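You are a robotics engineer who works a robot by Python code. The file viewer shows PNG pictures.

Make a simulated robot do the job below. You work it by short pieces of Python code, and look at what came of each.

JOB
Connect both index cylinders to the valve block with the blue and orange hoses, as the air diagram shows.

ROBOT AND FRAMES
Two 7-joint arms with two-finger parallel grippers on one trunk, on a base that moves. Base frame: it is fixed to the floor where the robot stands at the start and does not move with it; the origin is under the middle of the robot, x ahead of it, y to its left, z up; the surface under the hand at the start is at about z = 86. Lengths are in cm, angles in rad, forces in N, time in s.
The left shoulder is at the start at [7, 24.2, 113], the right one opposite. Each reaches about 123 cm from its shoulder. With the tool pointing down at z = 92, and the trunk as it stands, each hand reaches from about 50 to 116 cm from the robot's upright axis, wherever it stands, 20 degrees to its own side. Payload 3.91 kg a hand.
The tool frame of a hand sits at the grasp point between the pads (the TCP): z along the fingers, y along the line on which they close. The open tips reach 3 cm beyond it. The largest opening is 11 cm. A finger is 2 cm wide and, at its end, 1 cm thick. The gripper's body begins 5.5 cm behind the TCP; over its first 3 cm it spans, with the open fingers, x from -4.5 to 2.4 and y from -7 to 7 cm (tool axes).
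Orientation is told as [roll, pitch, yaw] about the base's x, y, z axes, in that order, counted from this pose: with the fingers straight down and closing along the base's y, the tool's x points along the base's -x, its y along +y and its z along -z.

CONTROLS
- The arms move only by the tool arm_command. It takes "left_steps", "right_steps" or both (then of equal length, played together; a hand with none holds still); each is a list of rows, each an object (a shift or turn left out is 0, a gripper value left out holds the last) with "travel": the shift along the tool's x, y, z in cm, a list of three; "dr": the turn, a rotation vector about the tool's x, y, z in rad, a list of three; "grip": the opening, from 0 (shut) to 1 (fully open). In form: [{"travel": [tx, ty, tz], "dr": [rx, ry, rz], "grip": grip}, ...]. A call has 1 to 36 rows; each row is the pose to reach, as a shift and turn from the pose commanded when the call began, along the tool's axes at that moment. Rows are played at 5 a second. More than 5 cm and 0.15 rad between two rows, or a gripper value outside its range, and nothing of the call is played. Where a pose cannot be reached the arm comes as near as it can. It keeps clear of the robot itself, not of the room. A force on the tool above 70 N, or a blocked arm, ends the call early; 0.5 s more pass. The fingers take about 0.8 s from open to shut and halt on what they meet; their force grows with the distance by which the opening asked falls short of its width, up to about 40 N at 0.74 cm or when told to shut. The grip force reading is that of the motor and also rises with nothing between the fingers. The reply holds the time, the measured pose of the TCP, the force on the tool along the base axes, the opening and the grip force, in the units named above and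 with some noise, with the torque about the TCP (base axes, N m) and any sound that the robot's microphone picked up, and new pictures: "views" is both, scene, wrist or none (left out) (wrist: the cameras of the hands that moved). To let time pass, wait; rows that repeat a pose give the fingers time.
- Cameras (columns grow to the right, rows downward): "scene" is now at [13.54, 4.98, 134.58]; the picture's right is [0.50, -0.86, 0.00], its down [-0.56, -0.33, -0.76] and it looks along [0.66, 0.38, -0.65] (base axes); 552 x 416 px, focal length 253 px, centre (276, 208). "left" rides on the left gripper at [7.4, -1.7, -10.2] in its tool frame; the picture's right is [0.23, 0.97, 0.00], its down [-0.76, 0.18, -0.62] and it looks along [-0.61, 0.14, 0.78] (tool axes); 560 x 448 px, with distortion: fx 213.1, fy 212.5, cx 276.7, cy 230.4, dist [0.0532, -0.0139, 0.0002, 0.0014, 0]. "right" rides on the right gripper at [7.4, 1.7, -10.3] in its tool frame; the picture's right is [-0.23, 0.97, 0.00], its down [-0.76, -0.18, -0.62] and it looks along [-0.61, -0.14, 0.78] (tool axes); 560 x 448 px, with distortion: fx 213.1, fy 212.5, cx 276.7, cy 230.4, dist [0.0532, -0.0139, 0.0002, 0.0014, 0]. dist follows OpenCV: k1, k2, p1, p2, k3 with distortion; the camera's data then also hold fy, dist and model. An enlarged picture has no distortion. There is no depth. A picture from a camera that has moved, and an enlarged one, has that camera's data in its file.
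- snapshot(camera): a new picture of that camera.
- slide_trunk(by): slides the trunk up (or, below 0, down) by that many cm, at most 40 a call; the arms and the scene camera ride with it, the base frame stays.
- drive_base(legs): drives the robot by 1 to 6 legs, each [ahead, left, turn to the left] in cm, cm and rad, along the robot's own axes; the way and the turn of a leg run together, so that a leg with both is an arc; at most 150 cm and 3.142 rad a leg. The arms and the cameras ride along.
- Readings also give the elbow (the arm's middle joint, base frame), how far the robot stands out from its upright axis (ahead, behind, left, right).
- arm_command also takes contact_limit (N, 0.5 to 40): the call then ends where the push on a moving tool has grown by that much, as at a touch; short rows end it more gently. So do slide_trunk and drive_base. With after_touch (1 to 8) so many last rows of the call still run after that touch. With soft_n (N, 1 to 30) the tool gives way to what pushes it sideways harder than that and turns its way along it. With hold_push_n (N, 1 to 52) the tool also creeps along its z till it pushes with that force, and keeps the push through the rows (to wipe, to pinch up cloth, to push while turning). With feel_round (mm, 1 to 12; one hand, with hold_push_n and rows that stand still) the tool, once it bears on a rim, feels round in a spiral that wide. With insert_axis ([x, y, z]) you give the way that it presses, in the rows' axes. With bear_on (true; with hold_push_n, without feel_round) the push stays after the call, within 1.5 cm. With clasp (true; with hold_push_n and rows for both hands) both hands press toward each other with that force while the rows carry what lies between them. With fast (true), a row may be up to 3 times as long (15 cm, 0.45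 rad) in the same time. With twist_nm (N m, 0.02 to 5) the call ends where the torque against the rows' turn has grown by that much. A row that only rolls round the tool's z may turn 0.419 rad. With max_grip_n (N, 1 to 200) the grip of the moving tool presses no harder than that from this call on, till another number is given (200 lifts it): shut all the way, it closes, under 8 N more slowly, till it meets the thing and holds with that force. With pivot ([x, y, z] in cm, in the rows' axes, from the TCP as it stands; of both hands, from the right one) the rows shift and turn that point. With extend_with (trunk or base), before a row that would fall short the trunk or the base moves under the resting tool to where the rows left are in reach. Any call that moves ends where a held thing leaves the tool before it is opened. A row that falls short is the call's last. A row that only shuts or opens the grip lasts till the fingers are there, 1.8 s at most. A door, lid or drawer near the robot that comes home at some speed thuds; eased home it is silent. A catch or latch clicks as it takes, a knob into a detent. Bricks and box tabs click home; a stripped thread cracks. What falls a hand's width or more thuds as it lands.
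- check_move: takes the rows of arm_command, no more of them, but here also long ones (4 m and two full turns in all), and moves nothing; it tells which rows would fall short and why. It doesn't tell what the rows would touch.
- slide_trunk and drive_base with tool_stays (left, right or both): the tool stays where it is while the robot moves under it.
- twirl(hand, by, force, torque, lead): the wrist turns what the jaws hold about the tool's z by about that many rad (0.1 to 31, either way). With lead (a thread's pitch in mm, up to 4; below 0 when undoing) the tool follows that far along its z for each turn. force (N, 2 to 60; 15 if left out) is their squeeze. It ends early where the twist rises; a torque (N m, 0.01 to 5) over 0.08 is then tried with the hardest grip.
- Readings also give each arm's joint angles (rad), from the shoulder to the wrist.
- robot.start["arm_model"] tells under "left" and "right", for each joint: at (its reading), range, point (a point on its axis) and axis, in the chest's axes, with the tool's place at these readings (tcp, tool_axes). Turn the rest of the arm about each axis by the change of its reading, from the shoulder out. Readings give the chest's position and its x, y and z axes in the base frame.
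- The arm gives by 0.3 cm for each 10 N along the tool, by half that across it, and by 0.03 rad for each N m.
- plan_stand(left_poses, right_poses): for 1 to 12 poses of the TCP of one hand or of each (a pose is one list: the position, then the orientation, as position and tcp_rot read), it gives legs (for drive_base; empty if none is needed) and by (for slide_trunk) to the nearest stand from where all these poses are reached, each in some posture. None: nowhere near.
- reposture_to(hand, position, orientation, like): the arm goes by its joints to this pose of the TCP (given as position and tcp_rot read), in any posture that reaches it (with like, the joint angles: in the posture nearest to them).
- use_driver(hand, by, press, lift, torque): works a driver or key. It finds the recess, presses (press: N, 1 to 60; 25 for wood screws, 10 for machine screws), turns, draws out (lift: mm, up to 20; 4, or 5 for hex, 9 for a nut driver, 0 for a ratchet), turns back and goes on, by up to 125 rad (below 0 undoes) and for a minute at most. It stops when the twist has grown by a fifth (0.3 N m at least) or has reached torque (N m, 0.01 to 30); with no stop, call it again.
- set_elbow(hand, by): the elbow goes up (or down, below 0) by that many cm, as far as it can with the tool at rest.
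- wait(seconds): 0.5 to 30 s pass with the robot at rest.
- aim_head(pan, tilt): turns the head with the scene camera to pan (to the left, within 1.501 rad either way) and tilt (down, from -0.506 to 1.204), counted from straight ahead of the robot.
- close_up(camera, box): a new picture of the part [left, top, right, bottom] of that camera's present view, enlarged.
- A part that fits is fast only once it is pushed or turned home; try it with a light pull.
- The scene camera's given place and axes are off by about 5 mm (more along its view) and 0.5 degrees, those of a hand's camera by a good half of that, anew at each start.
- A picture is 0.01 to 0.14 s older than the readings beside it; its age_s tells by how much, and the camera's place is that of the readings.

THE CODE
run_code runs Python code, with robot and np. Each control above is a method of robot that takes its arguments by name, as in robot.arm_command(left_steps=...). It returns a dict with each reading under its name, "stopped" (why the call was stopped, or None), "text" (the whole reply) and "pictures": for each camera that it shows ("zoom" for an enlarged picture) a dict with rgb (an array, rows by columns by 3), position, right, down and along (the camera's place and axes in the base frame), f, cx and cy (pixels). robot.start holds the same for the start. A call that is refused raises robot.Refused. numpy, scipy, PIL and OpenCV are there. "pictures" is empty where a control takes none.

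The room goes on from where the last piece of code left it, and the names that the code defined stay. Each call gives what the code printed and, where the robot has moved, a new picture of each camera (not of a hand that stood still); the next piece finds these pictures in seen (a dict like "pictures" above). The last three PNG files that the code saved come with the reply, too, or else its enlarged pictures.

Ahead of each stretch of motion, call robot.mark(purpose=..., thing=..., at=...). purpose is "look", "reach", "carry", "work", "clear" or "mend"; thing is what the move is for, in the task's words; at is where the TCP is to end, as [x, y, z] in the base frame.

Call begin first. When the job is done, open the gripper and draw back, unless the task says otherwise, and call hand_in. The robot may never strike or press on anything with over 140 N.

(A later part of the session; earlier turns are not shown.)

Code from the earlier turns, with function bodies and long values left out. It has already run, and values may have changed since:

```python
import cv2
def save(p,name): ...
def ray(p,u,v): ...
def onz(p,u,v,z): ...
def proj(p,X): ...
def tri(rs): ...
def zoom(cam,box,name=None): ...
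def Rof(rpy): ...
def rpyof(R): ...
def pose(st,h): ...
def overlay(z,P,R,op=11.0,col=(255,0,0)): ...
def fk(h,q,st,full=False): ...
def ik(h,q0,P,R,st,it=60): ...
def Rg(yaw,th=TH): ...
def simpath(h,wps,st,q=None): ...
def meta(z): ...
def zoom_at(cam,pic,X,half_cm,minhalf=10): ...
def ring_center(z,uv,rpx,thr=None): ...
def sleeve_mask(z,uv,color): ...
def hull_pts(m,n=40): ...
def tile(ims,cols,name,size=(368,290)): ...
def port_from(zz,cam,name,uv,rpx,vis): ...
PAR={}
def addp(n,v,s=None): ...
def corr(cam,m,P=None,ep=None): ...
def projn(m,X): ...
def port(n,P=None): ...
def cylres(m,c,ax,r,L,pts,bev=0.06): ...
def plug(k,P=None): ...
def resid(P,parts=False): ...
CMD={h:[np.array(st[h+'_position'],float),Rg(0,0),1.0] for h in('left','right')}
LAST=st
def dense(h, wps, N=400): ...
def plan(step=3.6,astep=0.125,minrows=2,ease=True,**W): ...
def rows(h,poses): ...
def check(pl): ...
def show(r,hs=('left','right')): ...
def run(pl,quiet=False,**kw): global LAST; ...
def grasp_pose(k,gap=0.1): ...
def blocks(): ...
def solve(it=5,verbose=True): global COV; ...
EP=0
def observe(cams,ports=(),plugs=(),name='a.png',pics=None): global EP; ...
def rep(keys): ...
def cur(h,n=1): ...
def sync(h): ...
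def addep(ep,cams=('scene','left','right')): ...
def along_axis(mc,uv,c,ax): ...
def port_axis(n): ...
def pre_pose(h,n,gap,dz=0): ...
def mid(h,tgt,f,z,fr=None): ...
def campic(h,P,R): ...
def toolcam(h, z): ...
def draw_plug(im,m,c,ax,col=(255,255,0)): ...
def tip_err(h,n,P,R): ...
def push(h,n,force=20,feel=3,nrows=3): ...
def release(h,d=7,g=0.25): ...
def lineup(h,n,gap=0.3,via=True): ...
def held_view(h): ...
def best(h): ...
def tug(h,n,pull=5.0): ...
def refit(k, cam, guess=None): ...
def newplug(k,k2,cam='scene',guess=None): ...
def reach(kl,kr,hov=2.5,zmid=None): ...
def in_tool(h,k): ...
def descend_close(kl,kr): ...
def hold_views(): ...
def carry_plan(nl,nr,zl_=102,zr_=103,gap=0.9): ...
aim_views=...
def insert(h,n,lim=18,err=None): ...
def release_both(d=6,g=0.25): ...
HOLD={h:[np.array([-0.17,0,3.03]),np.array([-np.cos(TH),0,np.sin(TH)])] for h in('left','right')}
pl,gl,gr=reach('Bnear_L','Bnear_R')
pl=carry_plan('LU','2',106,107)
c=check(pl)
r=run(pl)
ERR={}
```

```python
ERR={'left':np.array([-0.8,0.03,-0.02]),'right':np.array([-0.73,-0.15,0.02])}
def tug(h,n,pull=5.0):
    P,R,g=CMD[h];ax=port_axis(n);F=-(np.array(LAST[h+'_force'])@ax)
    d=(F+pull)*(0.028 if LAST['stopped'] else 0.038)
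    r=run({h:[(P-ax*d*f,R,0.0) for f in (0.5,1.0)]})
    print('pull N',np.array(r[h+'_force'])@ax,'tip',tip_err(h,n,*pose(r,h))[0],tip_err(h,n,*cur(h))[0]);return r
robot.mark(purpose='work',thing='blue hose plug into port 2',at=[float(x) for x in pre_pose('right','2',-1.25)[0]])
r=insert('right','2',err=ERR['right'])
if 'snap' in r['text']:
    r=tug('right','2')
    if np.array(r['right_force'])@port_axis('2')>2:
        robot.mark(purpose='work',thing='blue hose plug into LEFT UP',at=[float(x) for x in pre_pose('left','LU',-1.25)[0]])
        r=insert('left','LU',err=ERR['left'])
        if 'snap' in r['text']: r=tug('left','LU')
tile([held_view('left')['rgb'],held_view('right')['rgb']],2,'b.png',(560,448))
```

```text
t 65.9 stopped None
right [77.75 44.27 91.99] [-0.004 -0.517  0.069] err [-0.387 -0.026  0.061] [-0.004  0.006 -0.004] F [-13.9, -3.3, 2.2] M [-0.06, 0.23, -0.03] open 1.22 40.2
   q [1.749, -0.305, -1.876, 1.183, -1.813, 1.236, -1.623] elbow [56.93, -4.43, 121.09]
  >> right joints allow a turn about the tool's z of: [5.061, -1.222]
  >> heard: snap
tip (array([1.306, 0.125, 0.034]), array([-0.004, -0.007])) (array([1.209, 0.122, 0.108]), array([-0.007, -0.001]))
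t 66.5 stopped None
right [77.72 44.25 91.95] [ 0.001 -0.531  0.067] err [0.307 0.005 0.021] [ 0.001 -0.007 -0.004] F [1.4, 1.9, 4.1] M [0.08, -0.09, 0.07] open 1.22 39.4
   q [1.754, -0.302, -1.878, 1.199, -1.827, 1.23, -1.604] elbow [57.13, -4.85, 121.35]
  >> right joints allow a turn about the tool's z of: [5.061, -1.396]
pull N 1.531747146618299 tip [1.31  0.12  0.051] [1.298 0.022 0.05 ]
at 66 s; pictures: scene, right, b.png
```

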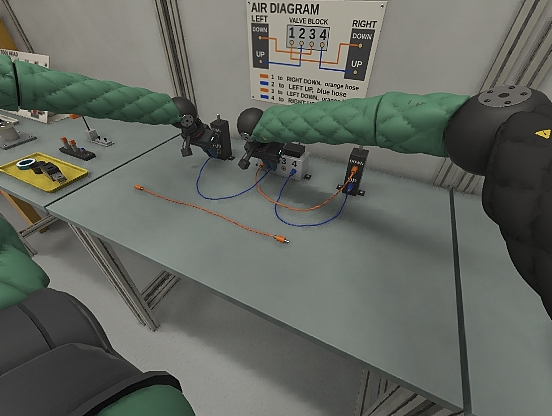

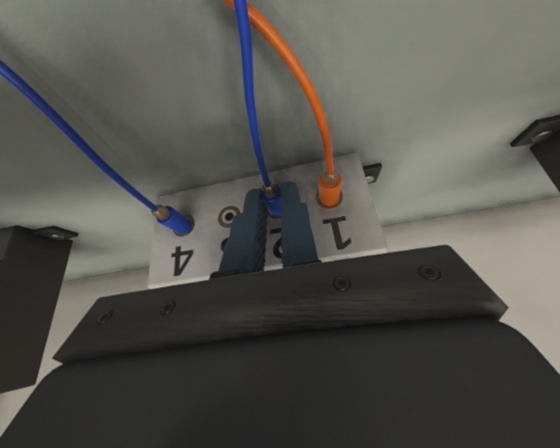

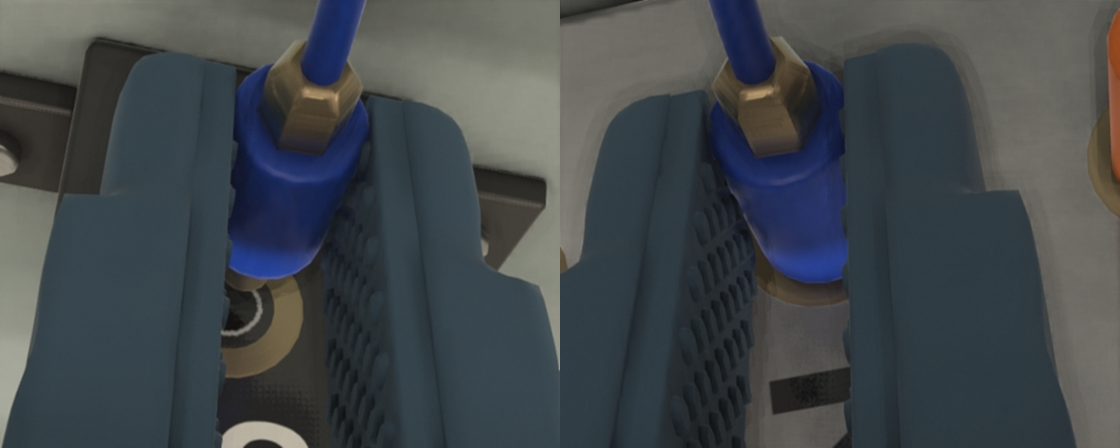

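```python
P,R,g=CMD['right'];r=run({'right':[(P-port_axis('2')*0.18,R,0.0)]})
F=np.array(r['right_force'])@port_axis('2');print('pull',F,tip_err('right','2',*pose(r,'right'))[0])
if F>3:
    robot.mark(purpose='work',thing='blue hose plug into LEFT UP',at=[float(x) for x in pre_pose('left','LU',-1.25)[0]])
    r=insert('left','LU',err=ERR['left'])
    if 'snap' in r['text']: r=tug('left','LU',7)
tile([held_view('left')['rgb'],held_view('right')['rgb']],2,'b.png',(560,448))
```

```text
t 66.9 stopped None
right [77.71 44.24 91.94] [ 0.005 -0.535  0.068] err [0.477 0.008 0.011] [ 0.005 -0.011 -0.001] F [9.9, 3.9, 0.7] M [0.09, -0.26, 0.08] open 1.22 40.1
   q [1.756, -0.3, -1.88, 1.206, -1.831, 1.229, -1.597] elbow [57.17, -4.91, 121.47]
  >> right joints allow a turn about the tool's z of: [5.061, -1.396]
pull 10.152590335273892 [1.309 0.132 0.057]
t 69.6 stopped None
left [76.19 67.14 91.99] [ 0.    -0.513  0.065] err [-0.388 -0.072  0.023] [-0.001  0.011 -0.006] F [-12.6, -2.3, 1.8] M [-0.06, 0.21, 0.0] open 1.19 40.4
   q [-0.543, 1.941, 0.197, 1.754, 1.567, -0.681, 0.496] elbow [20.44, 74.48, 128.76]
  >> left joints allow a turn about the tool's z of: [3.491, -3.316]
  >> heard: snap
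tip (array([ 1.331, -0.1  ,  0.001]), array([-0.006, -0.011])) (array([ 1.459, -0.066, -0.056]), array([-0.005, -0.011]))
t 70.3 stopped None
left [76.16 67.14 91.95] [-0.001 -0.522  0.065] err [ 0.33  -0.019 -0.017] [-0.001  0.002 -0.007] F [2.4, -1.9, 0.7] M [-0.02, -0.07, -0.04] open 1.19 39.8
   q [-0.525, 1.93, 0.188, 1.765, 1.545, -0.675, 0.508] elbow [20.17, 74.5, 128.5]
  >> left joints allow a turn about the tool's z of: [3.491, -2.443]
pull N 2.258605625501125 tip [ 1.324 -0.102 -0.003] [ 1.4   -0.185 -0.002]
at 70 s; pictures: scene, left, b.png
```

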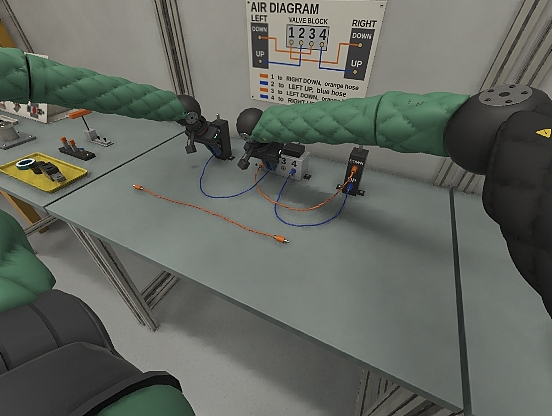

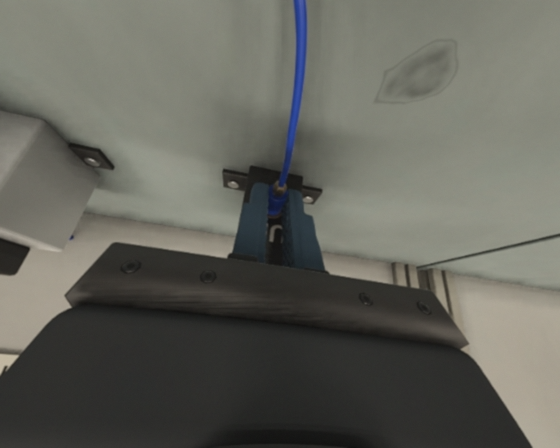

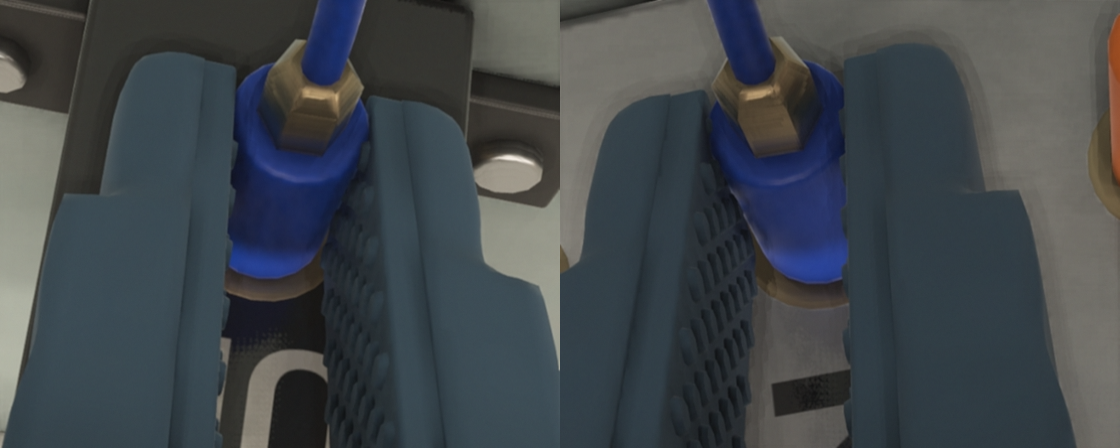

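```python
r=robot.wait(seconds=0.5);LAST=r;show(r)
if np.array(r['left_force'])@port_axis('LU')>2 and tip_err('left','LU',*pose(r,'left'))[0][0]>1.2:
    pl=release_both()
    robot.mark(purpose='clear',thing='blue hose plugs in port 2 and LEFT UP',at=[float(x) for x in pl['right'][-1][0]])
    r=run(pl)
    ims=[refit(k,'scene')[1] for k in('O1_L','O1_R')];ims+=[zoom('scene',[180,110,330,223])['rgb']];tile(ims,2,'b.png',(552,416))
```

```text
t 70.8 stopped None
left [76.15 67.15 91.95] [-0.001 -0.524  0.065] err [ 0.32  -0.009 -0.017] [-0.001 -0.    -0.007] F [7.1, -2.3, -0.4] M [-0.06, -0.1, -0.02] open 1.19 40.1
   q [-0.524, 1.929, 0.187, 1.765, 1.545, -0.675, 0.508] elbow [20.02, 74.7, 128.53]
right [77.69 44.03 92.03] [ 0.003 -0.532  0.066] err [ 0.457 -0.202  0.101] [ 0.003 -0.008 -0.004] F [6.9, 2.4, 0.4] M [0.11, -0.18, 0.09] open 1.22 40.2
   q [1.758, -0.3, -1.88, 1.206, -1.831, 1.23, -1.597] elbow [56.83, -4.96, 121.45]
t 73.3 stopped None
left [73.95 67.14 97.73] [-0.001 -0.524  0.065] err [-0.034  0.083  0.123] [-0.001 -0.    -0.007] F [0.2, 0.5, 0.0] M [0.0, -0.03, -0.02] open 2.71 0.1
   q [-0.337, 1.89, 0.122, 1.813, 1.566, -0.792, 0.475] elbow [16.09, 75.57, 128.44]
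right [75.59 44.09 97.74] [-0.004 -0.526  0.072] err [ 0.105 -0.047  0.171] [-0.003 -0.003 -0.001] F [-0.5, 0.3, -0.6] M [0.0, -0.02, -0.03] open 2.71 0.0
   q [1.82, -0.283, -1.827, 1.255, -1.782, 1.286, -1.599] elbow [56.83, -5.6, 125.0]
  >> left joints allow a turn about the tool's z of: [3.316, -3.316]
  >> right joints allow a turn about the tool's z of: [5.061, -1.396]
O1_L scene [50.204 77.306  1.639] shift [-0.033 -0.055 -0.007] rms px 0.47
O1_R scene [53.82  26.639 -1.493] shift [-0.035 -0.034  0.   ] rms px 1.01
at 73 s; pictures: scene, right, left, b.png
```

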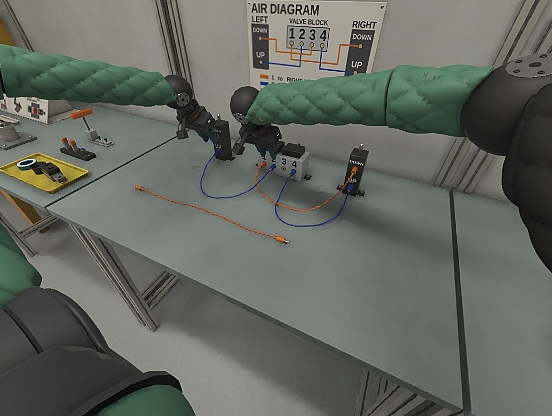

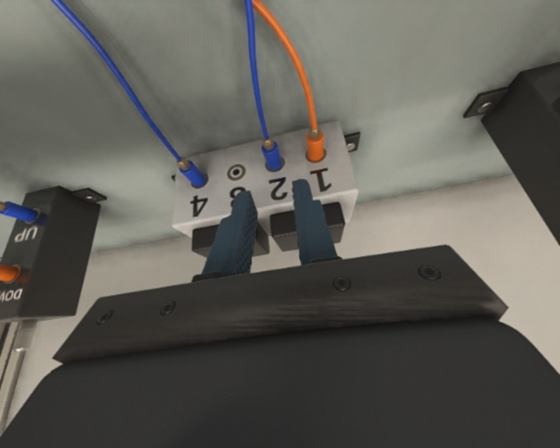

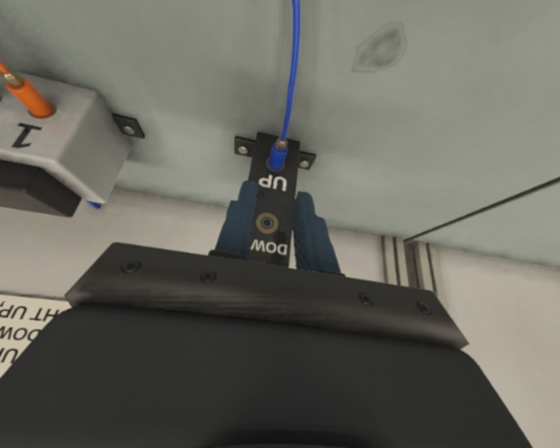

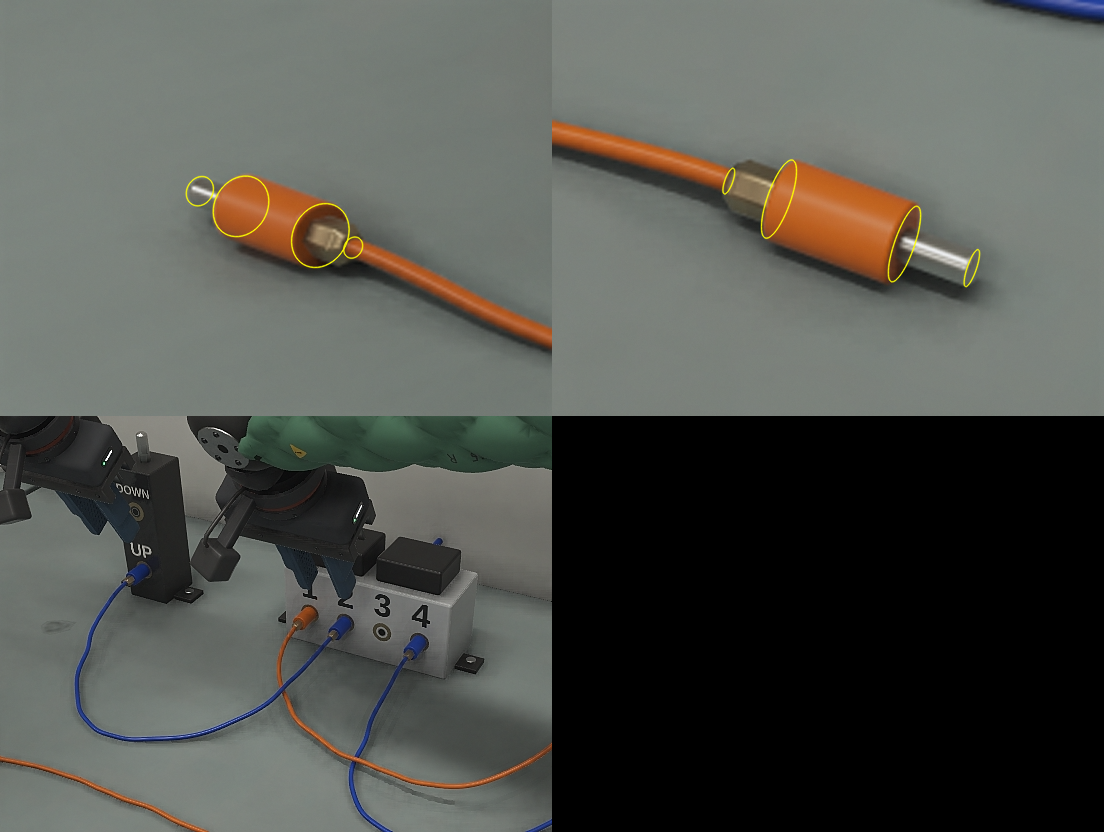

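```python
observe(['left','right'],['3','LD'],[],'c.png');solve();rep(['blk','Lc','cz'])
pl,gl,gr=reach('O1_L','O1_R')
c=check(pl)
if 'every row is in reach' in c['text']:
    robot.mark(purpose='reach',thing='last orange hose, both plugs',at=[float(x) for x in gr[0]])
    r=run(pl)
    observe(['left','right'],[],['O1_L','O1_R']);solve();rep(['tz','O1_L','O1_R'])
    for h,k in(('left','O1_L'),('right','O1_R')): print(in_tool(h,k))
```

```text
left LD off cm [-0.154 -0.135] size ratio [1.045 1.049]
right 3 off cm [ 0.122 -0.039] size ratio [1.036 1.036]
{'pri': 0.63, 'port': 0.33, 'cyl': 0.41, 'tool': 0.48} last step 0.001000820152665851
blk [80.228 48.11  89.39   0.072  3.797] +- [0.036 0.028 0.042 0.002 0.007]
Lc [78.827 67.378] +- [0.036 0.032]
cz [89.402 95.706] +- [0.041 0.039]
16 rows: every row is in reach
t 78.2 stopped None
left [50.23 75.87 91.76] [ 0.003 -0.527  1.645] err [-0.126  0.144  0.124] [0.003 0.003 0.001] F [-0.1, -0.1, 0.1] M [-0.01, 0.0, 0.0] open 3.33 0.0
   q [0.106, 2.0, -0.539, 2.063, 1.272, -1.267, 2.159] elbow [7.78, 74.27, 134.49]
right [53.66 27.94 91.64] [-0.001 -0.516 -1.486] err [-0.065 -0.345  0.004] [0.008 0.001 0.006] F [-0.6, -0.4, -0.4] M [-0.02, 0.0, 0.0] open 3.31 0.1
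   q [1.789, -0.187, -1.838, 1.653, -1.316, 1.761, 0.124] elbow [58.44, -10.55, 123.64]
  >> left joints allow a turn about the tool's z of: [5.236, -0.873]
  >> right joints allow a turn about the tool's z of: [2.967, -3.142]
left O1_L max off cm 0.156 True
right O1_R max off cm 0.158 True
{'pri': 0.65, 'port': 0.32, 'cyl': 0.42, 'tool': 0.5} last step 0.0005115447113689738
tz [85.926] +- [0.039]
O1_L [50.258 77.331  1.652] +- [0.028 0.037 0.005]
O1_R [53.876 26.666 -1.503] +- [0.029 0.033 0.005]
(array([ 1.089, -0.155,  5.218]), np.float64(0.16743689446671423), np.float64(2.6346998521619867), np.float64(-0.1437459045129673))
(array([1.306, 0.004, 4.932]), np.float64(-0.1757217800243492), np.float64(2.493925242410654), np.float64(-0.0054129423705753885))
at 78 s; pictures: scene, right, left, c.png, a.png
```

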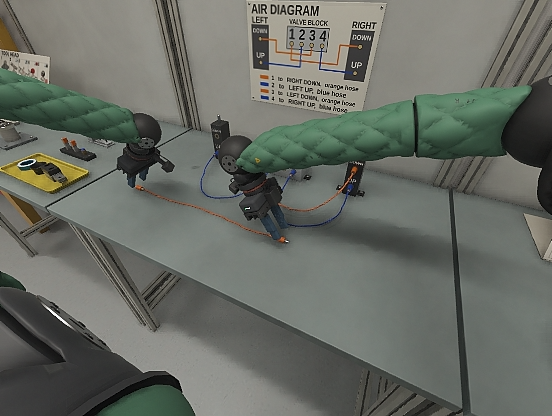

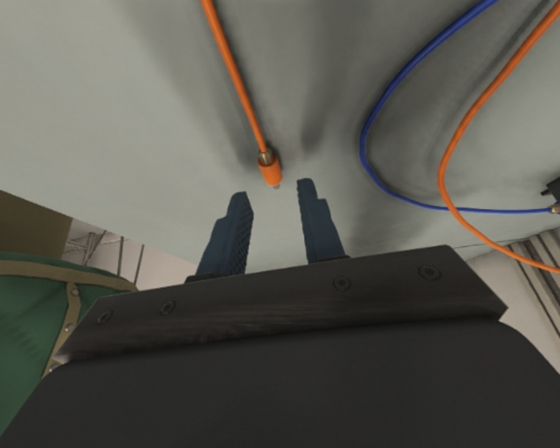

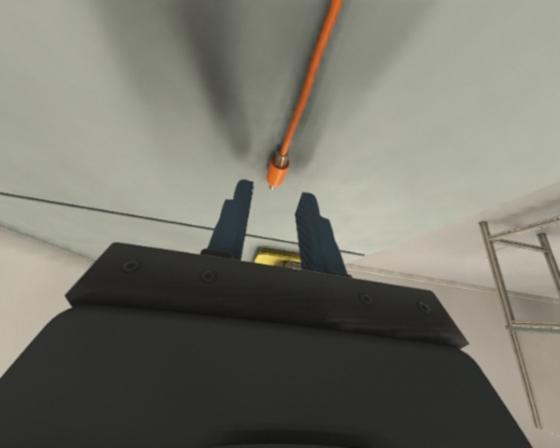

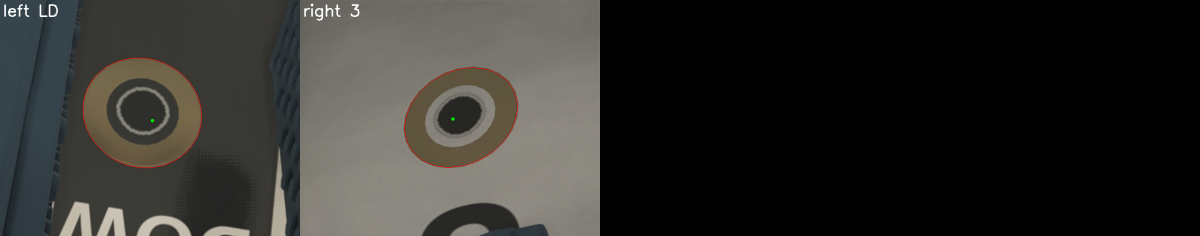

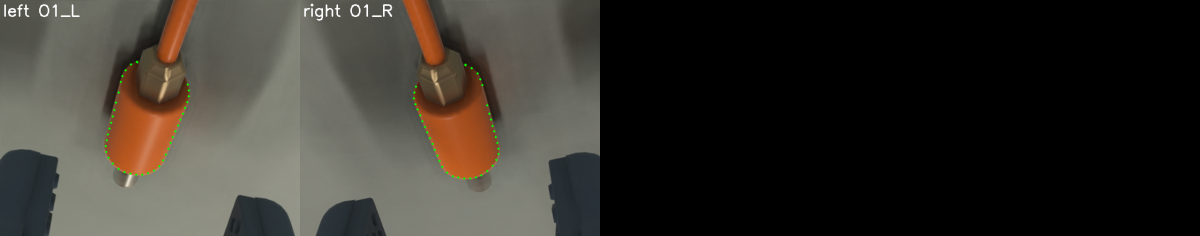

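```python
r=descend_close('O1_L','O1_R')
hold_views()
pl=carry_plan('LD','3',105,104)
c=check(pl)
print([float((np.linalg.norm(a[0]-b[0])).round(1)) for a,b in zip(pl['left'],pl['right'])])
print([a[0].round(1) for a in pl['right']])
```

```text
t 79.8 stopped None
left [50.31 75.85 89.23] [ 0.003 -0.527  1.645] err [-0.079  0.134  0.066] [ 0.003  0.003 -0.005] F [0.6, 0.1, -0.2] M [0.01, 0.01, 0.04] open 3.33 0.1
   q [0.082, 1.963, -0.538, 2.053, 1.232, -1.265, 2.178] elbow [8.51, 74.89, 132.41]
right [53.67 28.32 89.26] [-0.001 -0.527 -1.497] err [-0.096  0.038  0.096] [-0.003  0.001  0.006] F [1.1, -0.9, -0.2] M [0.0, 0.0, -0.01] open 3.31 0.1
   q [1.765, -0.202, -1.864, 1.635, -1.33, 1.749, 0.133] elbow [58.72, -9.66, 122.36]
  >> left joints allow a turn about the tool's z of: [5.236, -0.873]
  >> right joints allow a turn about the tool's z of: [2.967, -3.142]
left O1_L max off cm 0.131 True
right O1_R max off cm 0.071 True
left [0.007 0.034 2.989] ahead -0.01 gap 0.16 side 0.03
right [-0.115 -0.022  3.112] ahead 0.16 gap 0.21 side -0.02
t 80.6 stopped None
left [50.34 75.71 89.14] [-0.008 -0.522  1.652] err [-0.039  0.157  0.019] [-0.001 -0.007 -0.004] F [-0.7, 0.0, -0.2] M [0.02, -0.03, -0.02] open 1.25 39.9
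   q [0.087, 1.963, -0.545, 2.056, 1.229, -1.255, 2.187] elbow [8.37, 74.74, 132.64]
right [53.59 28.4  89.19] [ 0.008 -0.524 -1.504] err [-0.162  0.124  0.113] [ 0.    -0.007  0.003] F [0.3, -0.1, 0.3] M [-0.01, -0.01, 0.04] open 1.26 40.0
   q [1.765, -0.202, -1.866, 1.637, -1.335, 1.745, 0.138] elbow [58.72, -9.66, 122.36]
  >> left joints allow a turn about the tool's z of: [5.236, -0.873]
  >> right joints allow a turn about the tool's z of: [2.967, -3.142]
left [array([-0.154,  0.   ,  3.032]), array([-0.866,  0.   ,  0.5  ])]
right [array([-0.154,  0.   ,  3.033]), array([-0.866,  0.   ,  0.5  ])]
19 rows: every row is in reach
[47.2, 46.6, 45.5, 44.1, 42.8, 41.6, 40.3, 39.0, 37.8, 36.4, 35.1, 33.7, 32.3, 31.0, 29.7, 28.4, 27.6, 27.5, 27.6]
[array([53.9, 28.4, 90.2]), array([54.4, 28.8, 92.2]), array([55.5, 29.4, 94.9]), array([56.7, 30.2, 97. ]), array([58. , 30.9, 98.7]), array([ 59.2,  31.7, 100.2]), array([ 60.3,  32.4, 101.5]), array([ 61.5,  33.1, 102.6]), array([ 62.7,  33.8, 103.5]), array([ 64. ,  34.6, 104. ]), array([ 65.2,  35.4, 103.7]), array([ 66.4,  36.1, 102.8]), array([ 67.6,  36.9, 101.5]), array([68.8, 37.7, 99.9]), array([70. , 38.5, 98.1]), array([71.4, 39.4, 95.9]), array([73.3, 40. , 93.7]), array([75. , 40.1, 92.5]), array([75.9, 40.2, 92. ])]
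at 81 s; pictures: scene, right, left, a.png, b.png
```

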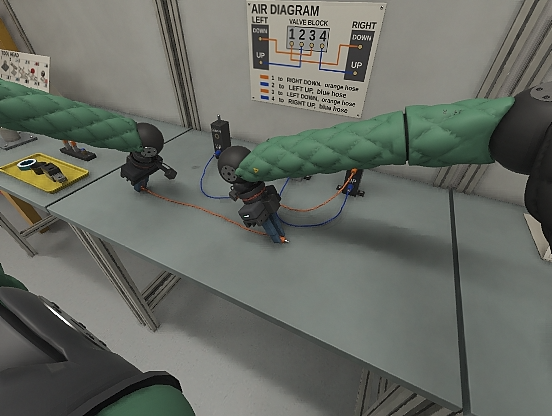

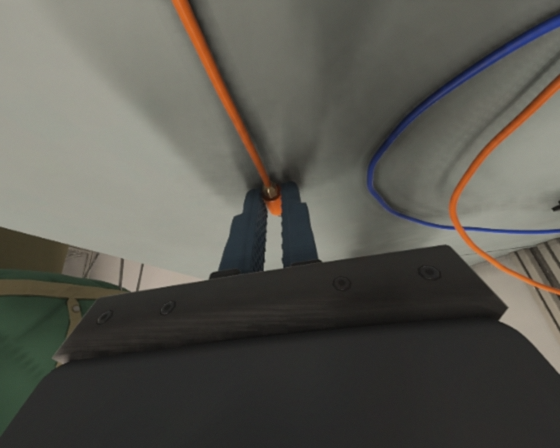

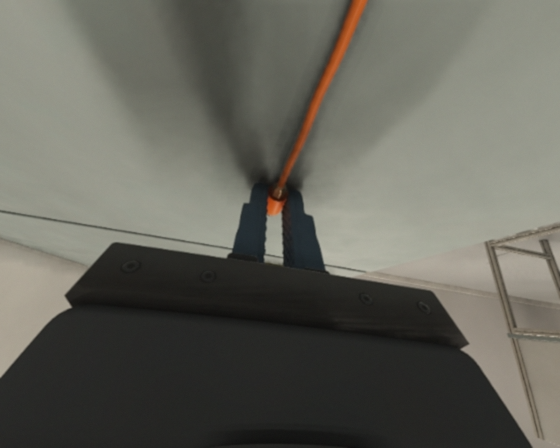

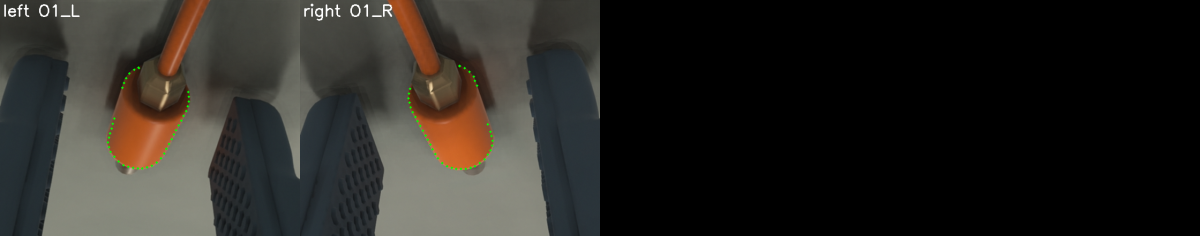

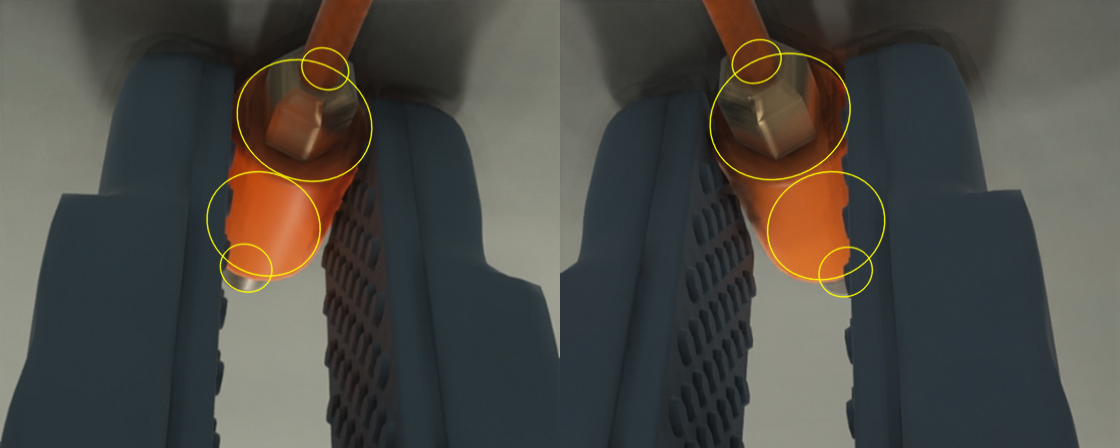

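```python
HOLD['right'][0]=np.array([-0.19,0,3.03]);HOLD['left'][0]=np.array([-0.18,0,3.03])
robot.mark(purpose='carry',thing='last orange hose to port 3 and LEFT DOWN',at=[float(x) for x in pl['right'][-1][0]])
r=run(pl)
EP+=1;addep(EP,('left','right'))
for h,n in(('left','LD'),('right','3')): print(h,tip_err(h,n,*cur(h)),tip_err(h,n,*pose(r,h)))
aim_views((('left','LD'),('right','3')))
```

```text
t 84.9 stopped None
left [73.86 66.9  98.4 ] [ 0.005 -0.53   0.074] err [-0.074 -0.119  0.132] [ 0.005 -0.006  0.005] F [-0.5, 0.2, -0.1] M [0.04, 0.02, -0.02] open 1.25 39.7
   q [-0.325, 1.878, 0.136, 1.819, 1.55, -0.82, 0.492] elbow [16.06, 75.49, 127.98]
right [75.86 40.15 91.98] [ 0.    -0.524  0.072] err [-0.01  -0.03   0.027] [ 0.    -0.     0.001] F [0.2, 0.0, 0.2] M [0.0, 0.05, 0.01] open 1.26 40.0
   q [1.777, -0.22, -1.88, 1.346, -1.845, 1.237, -1.543] elbow [58.16, -9.25, 122.77]
  >> left joints allow a turn about the tool's z of: [3.316, -3.316]
  >> right joints allow a turn about the tool's z of: [5.061, -1.396]
left (array([-0.794, -0.003,  0.159]), array([0.005, 0.003])) (array([-0.946, -0.081,  0.173]), array([0.005, 0.006]))
right (array([-0.885,  0.018, -0.017]), array([0.001, 0.003])) (array([-0.881, -0.027,  0.05 ]), array([0.001, 0.   ]))
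at 85 s; pictures: scene, right, left, b.png
```

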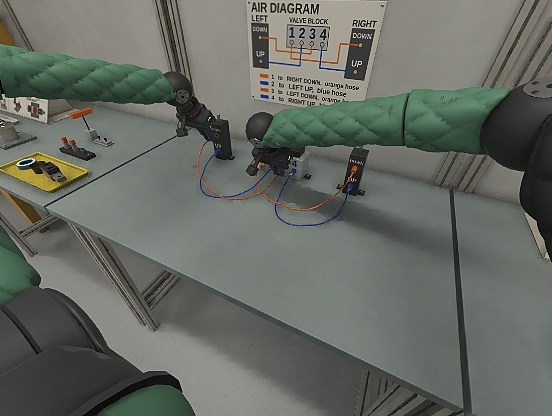

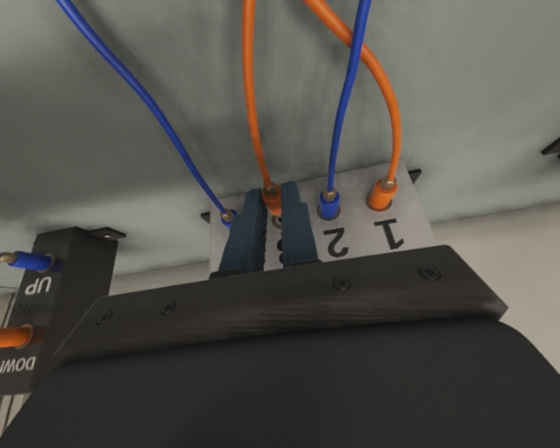

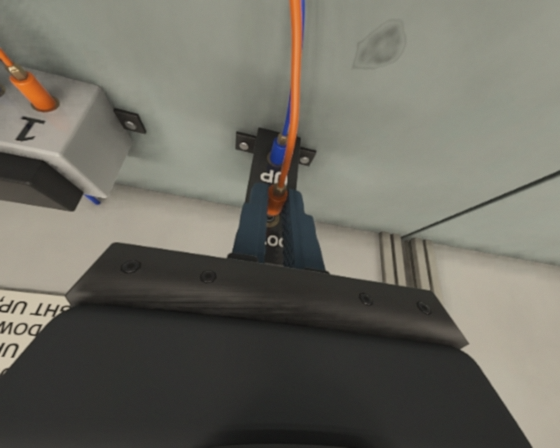

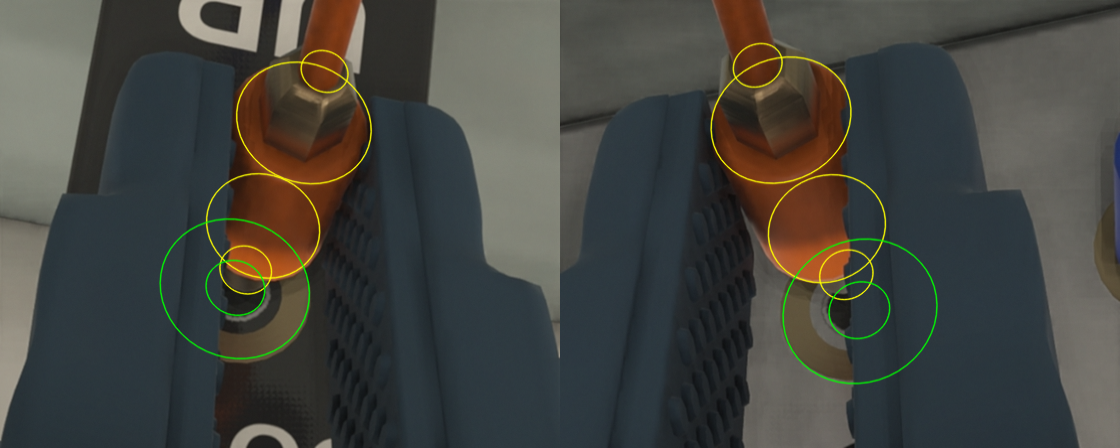

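```python
def tug(h,n,pull=6.0):
    P,R,g=CMD[h];ax=port_axis(n);F=-(np.array(LAST[h+'_force'])@ax)
    d=(F+pull)*(0.028 if LAST['stopped'] else 0.038)
    r=run({h:[(P-ax*d*f,R,0.0) for f in (0.7,1.0,1.0)]})
    print('pull N',np.array(r[h+'_force'])@ax,'tip',tip_err(h,n,*pose(r,h))[0],tip_err(h,n,*cur(h))[0]);return r
robot.mark(purpose='work',thing='orange hose plug into port 3',at=[float(x) for x in pre_pose('right','3',-1.25)[0]])
r=insert('right','3',err=np.array([-0.88,0.0,0.03]))
if 'snap' in r['text']:
    r=tug('right','3')
    robot.mark(purpose='work',thing='orange hose plug into LEFT DOWN',at=[float(x) for x in pre_pose('left','LD',-1.25)[0]])
    r=insert('left','LD',err=np.array([-0.87,-0.03,0.13]))
    if 'snap' in r['text']: r=tug('left','LD')
print(r['right_force'],r['left_force'])
tile([held_view('left')['rgb'],held_view('right')['rgb']],2,'b.png',(560,448))
```

```text
t 87.5 stopped None
right [77.91 40.36 92.01] [-0.001 -0.514  0.072] err [-0.683 -0.015  0.087] [-0.002  0.01   0.   ] F [-16.1, -6.5, 1.0] M [-0.17, 0.36, -0.15] open 1.26 40.2
   q [1.761, -0.232, -1.878, 1.279, -1.824, 1.23, -1.602] elbow [58.0, -8.59, 121.9]
  >> right joints allow a turn about the tool's z of: [5.061, -1.396]
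  >> heard: snap
tip (array([1.153, 0.033, 0.039]), array([ 0.  , -0.01])) (array([ 1.183,  0.133, -0.012]), array([-0.002, -0.009]))
t 88.2 stopped None
right [77.87 40.34 91.96] [ 0.004 -0.527  0.071] err [0.131 0.026 0.037] [ 0.004 -0.003  0.002] F [1.7, 1.0, 2.1] M [0.04, -0.12, -0.01] open 1.26 40.0
   q [1.766, -0.227, -1.881, 1.297, -1.84, 1.225, -1.583] elbow [58.04, -8.74, 122.07]
  >> right joints allow a turn about the tool's z of: [5.061, -1.396]
pull N 1.766894840651856 tip [1.145 0.033 0.042] [1.315 0.155 0.172]
t 91.3 stopped stopped in row 12 (left hand): the force on the tool changed by as much as was asked; the commanded pose now lies on the row's line, as far along as the tool got
left [76.11 67.36 98.22] [ 0.003 -0.519  0.068] err [0. 0. 0.] [0. 0. 0.] F [-3.6, 0.0, 1.1] M [0.03, 0.03, 0.0] open 1.25 39.1
   q [-0.426, 1.929, 0.199, 1.763, 1.609, -0.787, 0.461] elbow [18.55, 74.52, 129.57]
  >> left joints allow a turn about the tool's z of: [3.316, -3.316]
  >> heard: snap
  >> stopped in row 12 (left hand): the force on the tool changed by as much as was asked; the commanded pose now lies on the row's line, as far along as the tool got
tip (array([ 1.304,  0.184, -0.051]), array([-0.002, -0.005])) (array([ 1.443, -0.013, -0.102]), array([ 0.   , -0.005]))
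t 92.0 stopped None
left [76.23 67.18 98.17] [-0.002 -0.536  0.069] err [ 0.388 -0.161 -0.05 ] [-0.003 -0.017 -0.002] F [6.5, 1.2, 0.0] M [0.02, -0.15, 0.01] open 1.25 39.9
   q [-0.412, 1.916, 0.192, 1.772, 1.592, -0.778, 0.468] elbow [18.22, 75.18, 129.05]
  >> left joints allow a turn about the tool's z of: [3.316, -3.316]
pull N 6.568951209541664 tip [ 1.453 -0.021 -0.032] [ 1.325 -0.058 -0.043]
[0.0, 0.8, 1.2] [6.5, 1.2, 0.0]
at 92 s; pictures: scene, right, left, b.png
```

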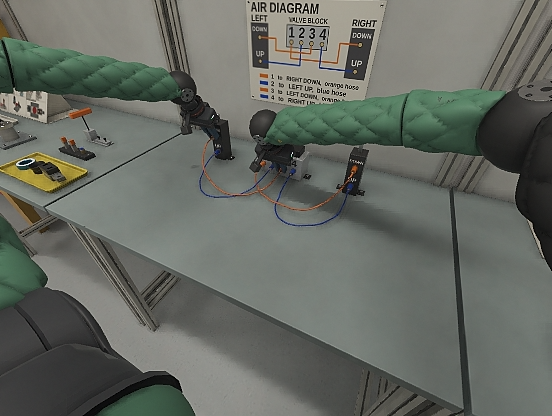

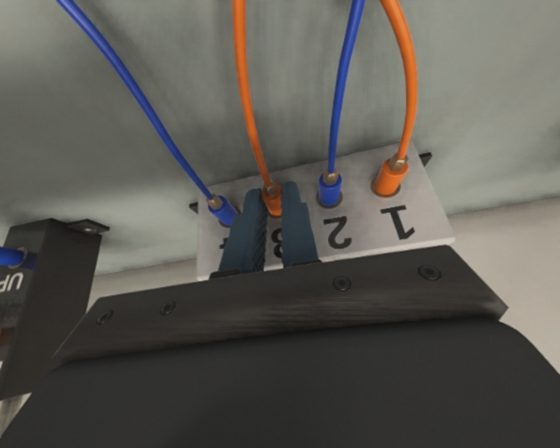

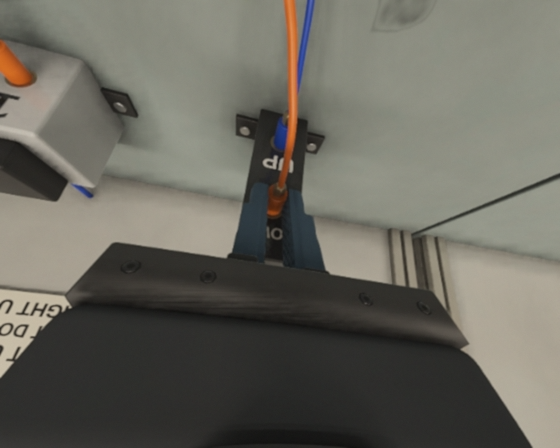

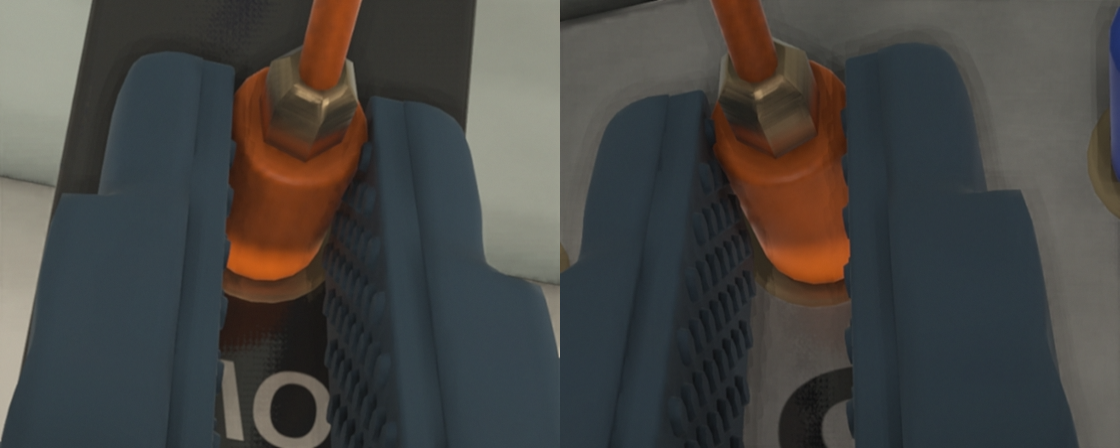

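```python
robot.mark(purpose='work',thing='light pull on the orange plug in port 3',at=[float(x) for x in CMD['right'][0]])
P,R,g=CMD['right'];r=run({'right':[(P-port_axis('3')*0.28,R,0.0)]*2})
print('pull',np.array(r['right_force'])@port_axis('3'),tip_err('right','3',*pose(r,'right'))[0],tip_err('right','3',*cur('right'))[0])
save(held_view('right'),'b.png')
```

```text
t 92.5 stopped None
right [77.79 40.32 92.09] [ 0.009 -0.532  0.071] err [0.33  0.026 0.167] [ 0.008 -0.008  0.004] F [5.9, 4.1, 0.3] M [0.07, -0.15, 0.1] open 1.26 40.1
   q [1.77, -0.223, -1.881, 1.307, -1.85, 1.222, -1.574] elbow [58.21, -8.82, 122.34]
  >> right joints allow a turn about the tool's z of: [5.061, -1.396]
pull 6.176985255010593 [1.076 0.039 0.193] [1.194 0.062 0.042]
at 93 s; pictures: scene, b.png
```

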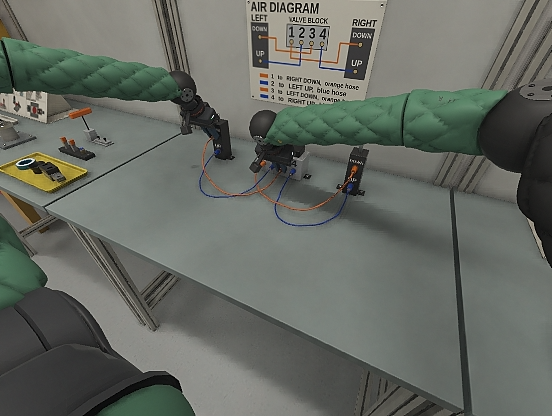

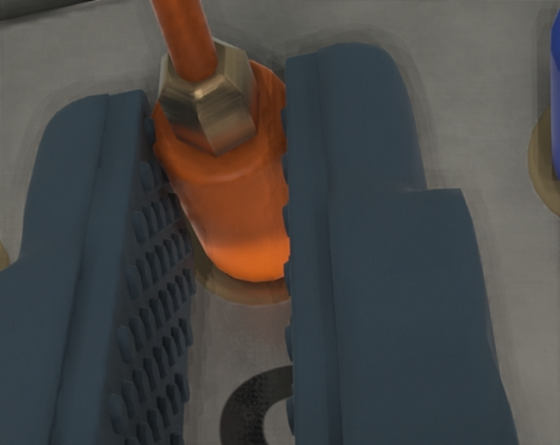

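```python
pl=release_both()
ends={'left':np.array([62,70,112.]),'right':np.array([64,26,112.])}
for h in pl:
    base=pl[h][:5];P0,R,g=base[-1];Pv=pl[h][-1][0]+np.array([-1.2,0,2.5]);Pe=ends[h]
    ts=np.array([0.12,0.26,0.4,0.54,0.68,0.8,0.9,0.97,1.0])
    pl[h]=base+[((1-t)**2*P0+2*t*(1-t)*Pv+t*t*Pe,R,0.25+0.75*np.clip((t-0.26)/0.7,0,1)) for t in ts]
c=check(pl)
if 'every row is in reach' in c['text']:
    robot.mark(purpose='clear',thing='orange hose plugs in port 3 and LEFT DOWN',at=[float(x) for x in ends['right']])
    r=run(pl)
    ims=[zoom('scene',b)['rgb'] for b in([190,115,250,175-15],[250,140,314,188],[322,148,386,196],[185,105,385,255])]
    tile(ims,2,'a.png',(552,416))
```

```text
14 rows: every row is in reach
t 95.8 stopped None
left [ 61.89  69.87 112.02] [ 0.003 -0.531  0.069] err [-0.11 -0.13  0.02] [ 0.001 -0.012  0.001] F [0.9, -0.1, 0.2] M [0.0, -0.01, -0.03] open 11.0 0.0
   q [0.48, 1.927, -0.428, 1.95, 1.71, -1.016, 0.339] elbow [1.94, 75.8, 130.35]
right [ 63.99  25.95 111.98] [ 0.    -0.526  0.073] err [-0.01 -0.05 -0.02] [ 0.    -0.002  0.002] F [-0.4, -0.5, -0.4] M [0.01, 0.02, -0.01] open 11.0 0.1
   q [2.03, 0.08, -1.696, 1.833, -1.682, 1.421, -1.438] elbow [56.07, -24.77, 136.68]
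  >> left joints allow a turn about the tool's z of: [3.316, -3.316]
  >> right joints allow a turn about the tool's z of: [4.538, -1.571]
at 96 s; pictures: scene, right, left, a.png
```

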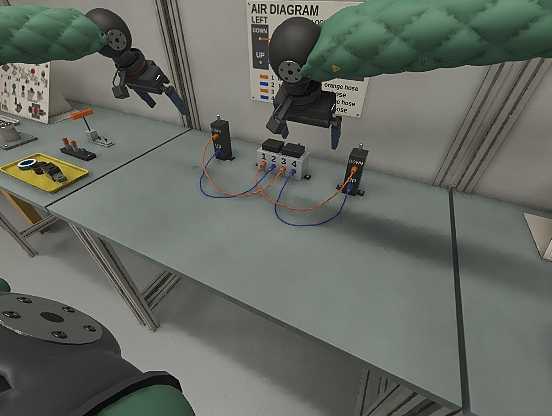

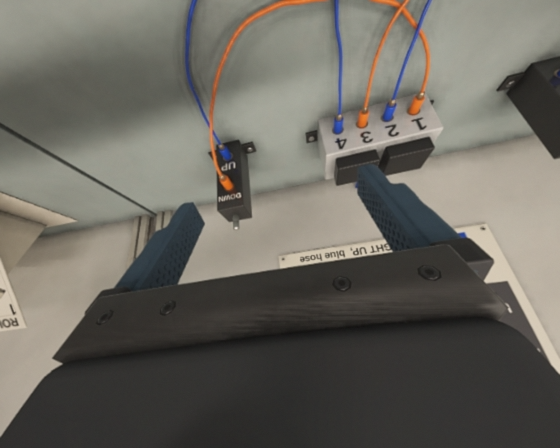

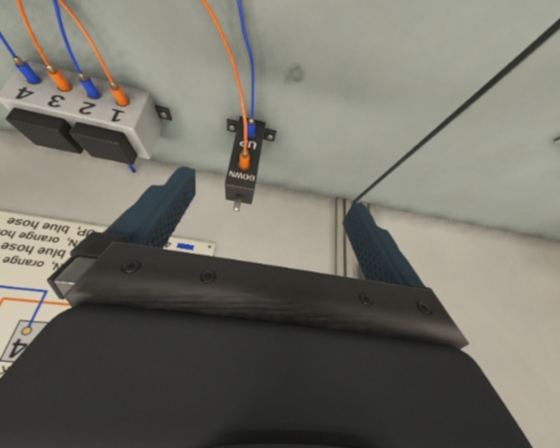

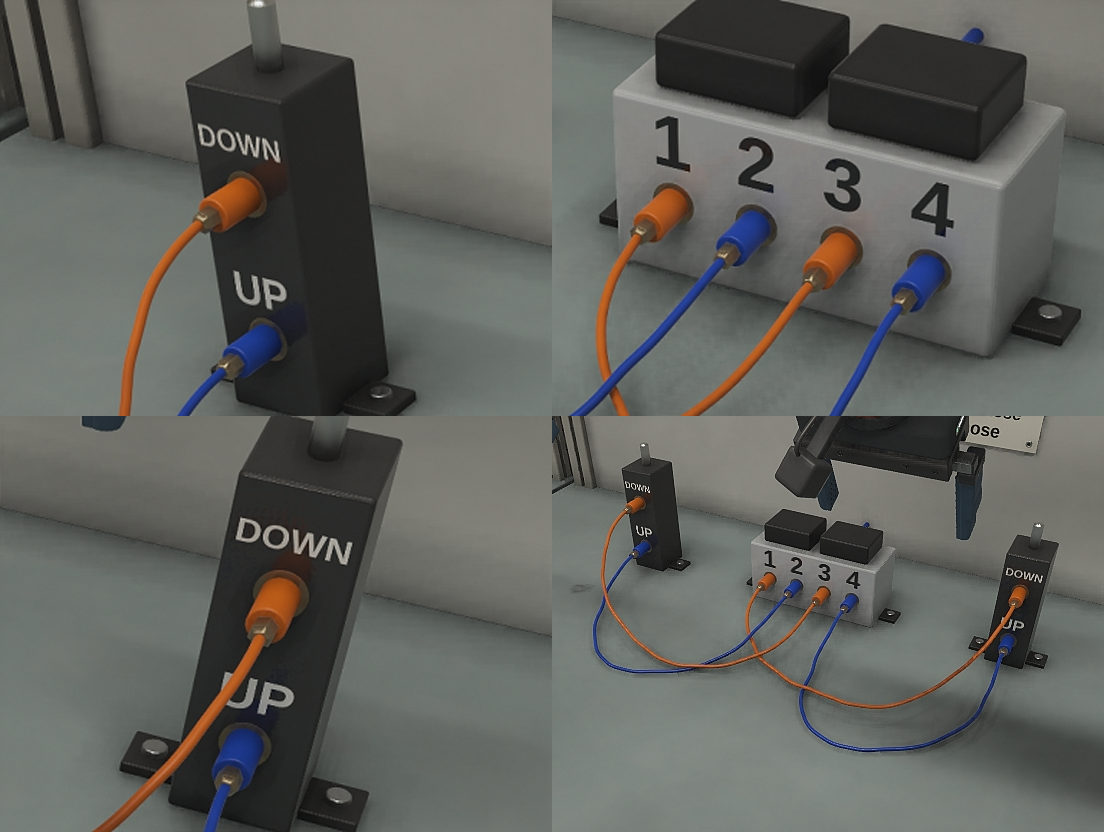

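```python
col={'1':'O','2':'B','3':'O','4':'B','LU':'B','LD':'O','RU':'B','RD':'O'};ims=[]
for n,cam in(('1','right'),('2','right'),('3','right'),('4','right'),('LU','scene'),('LD','scene'),('RU','scene'),('RD','scene')):
    pic=robot.snapshot(camera=cam)['pictures'][cam];pc=corr(cam,meta(pic));pc['rgb']=pic['rgb']
    ax=port_axis(n);c=port(n)-ax*PAR['cyl'][1]/2;z=zoom_at(cam,pc,c,2.2,8)
    im=np.array(z['rgb']).copy();im=draw_plug(im,corr(cam,meta(z)),c,ax);cv2.putText(im,n,(5,35),0,1.2,(255,255,255),2);ims.append(im)
tile(ims,4,'a.png',(320,250))
```

```text
at 96 s; pictures: a.png
```

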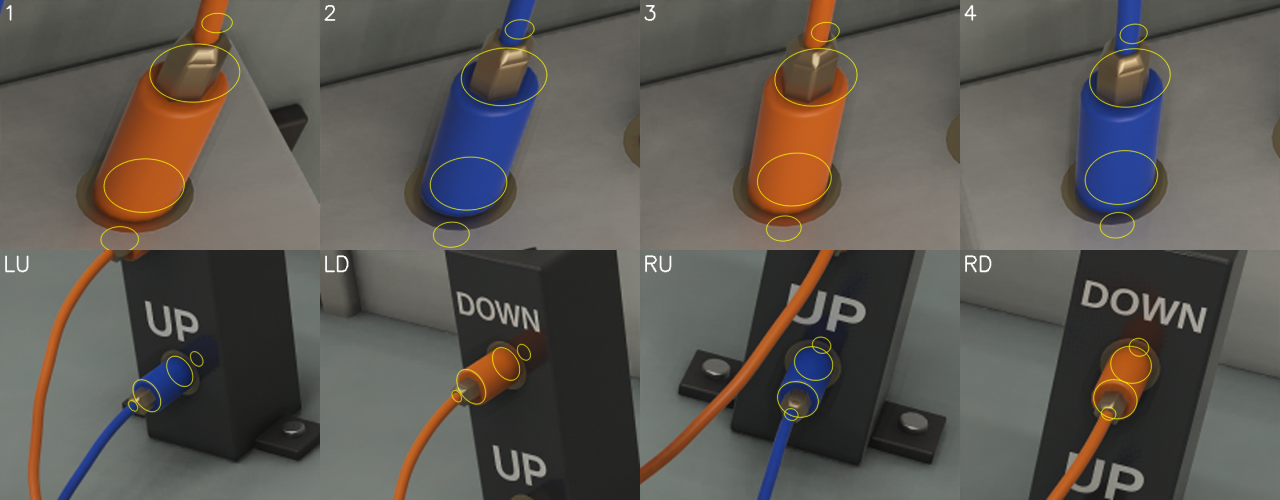

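Request:
hand_in()

```text
Handed in.
```

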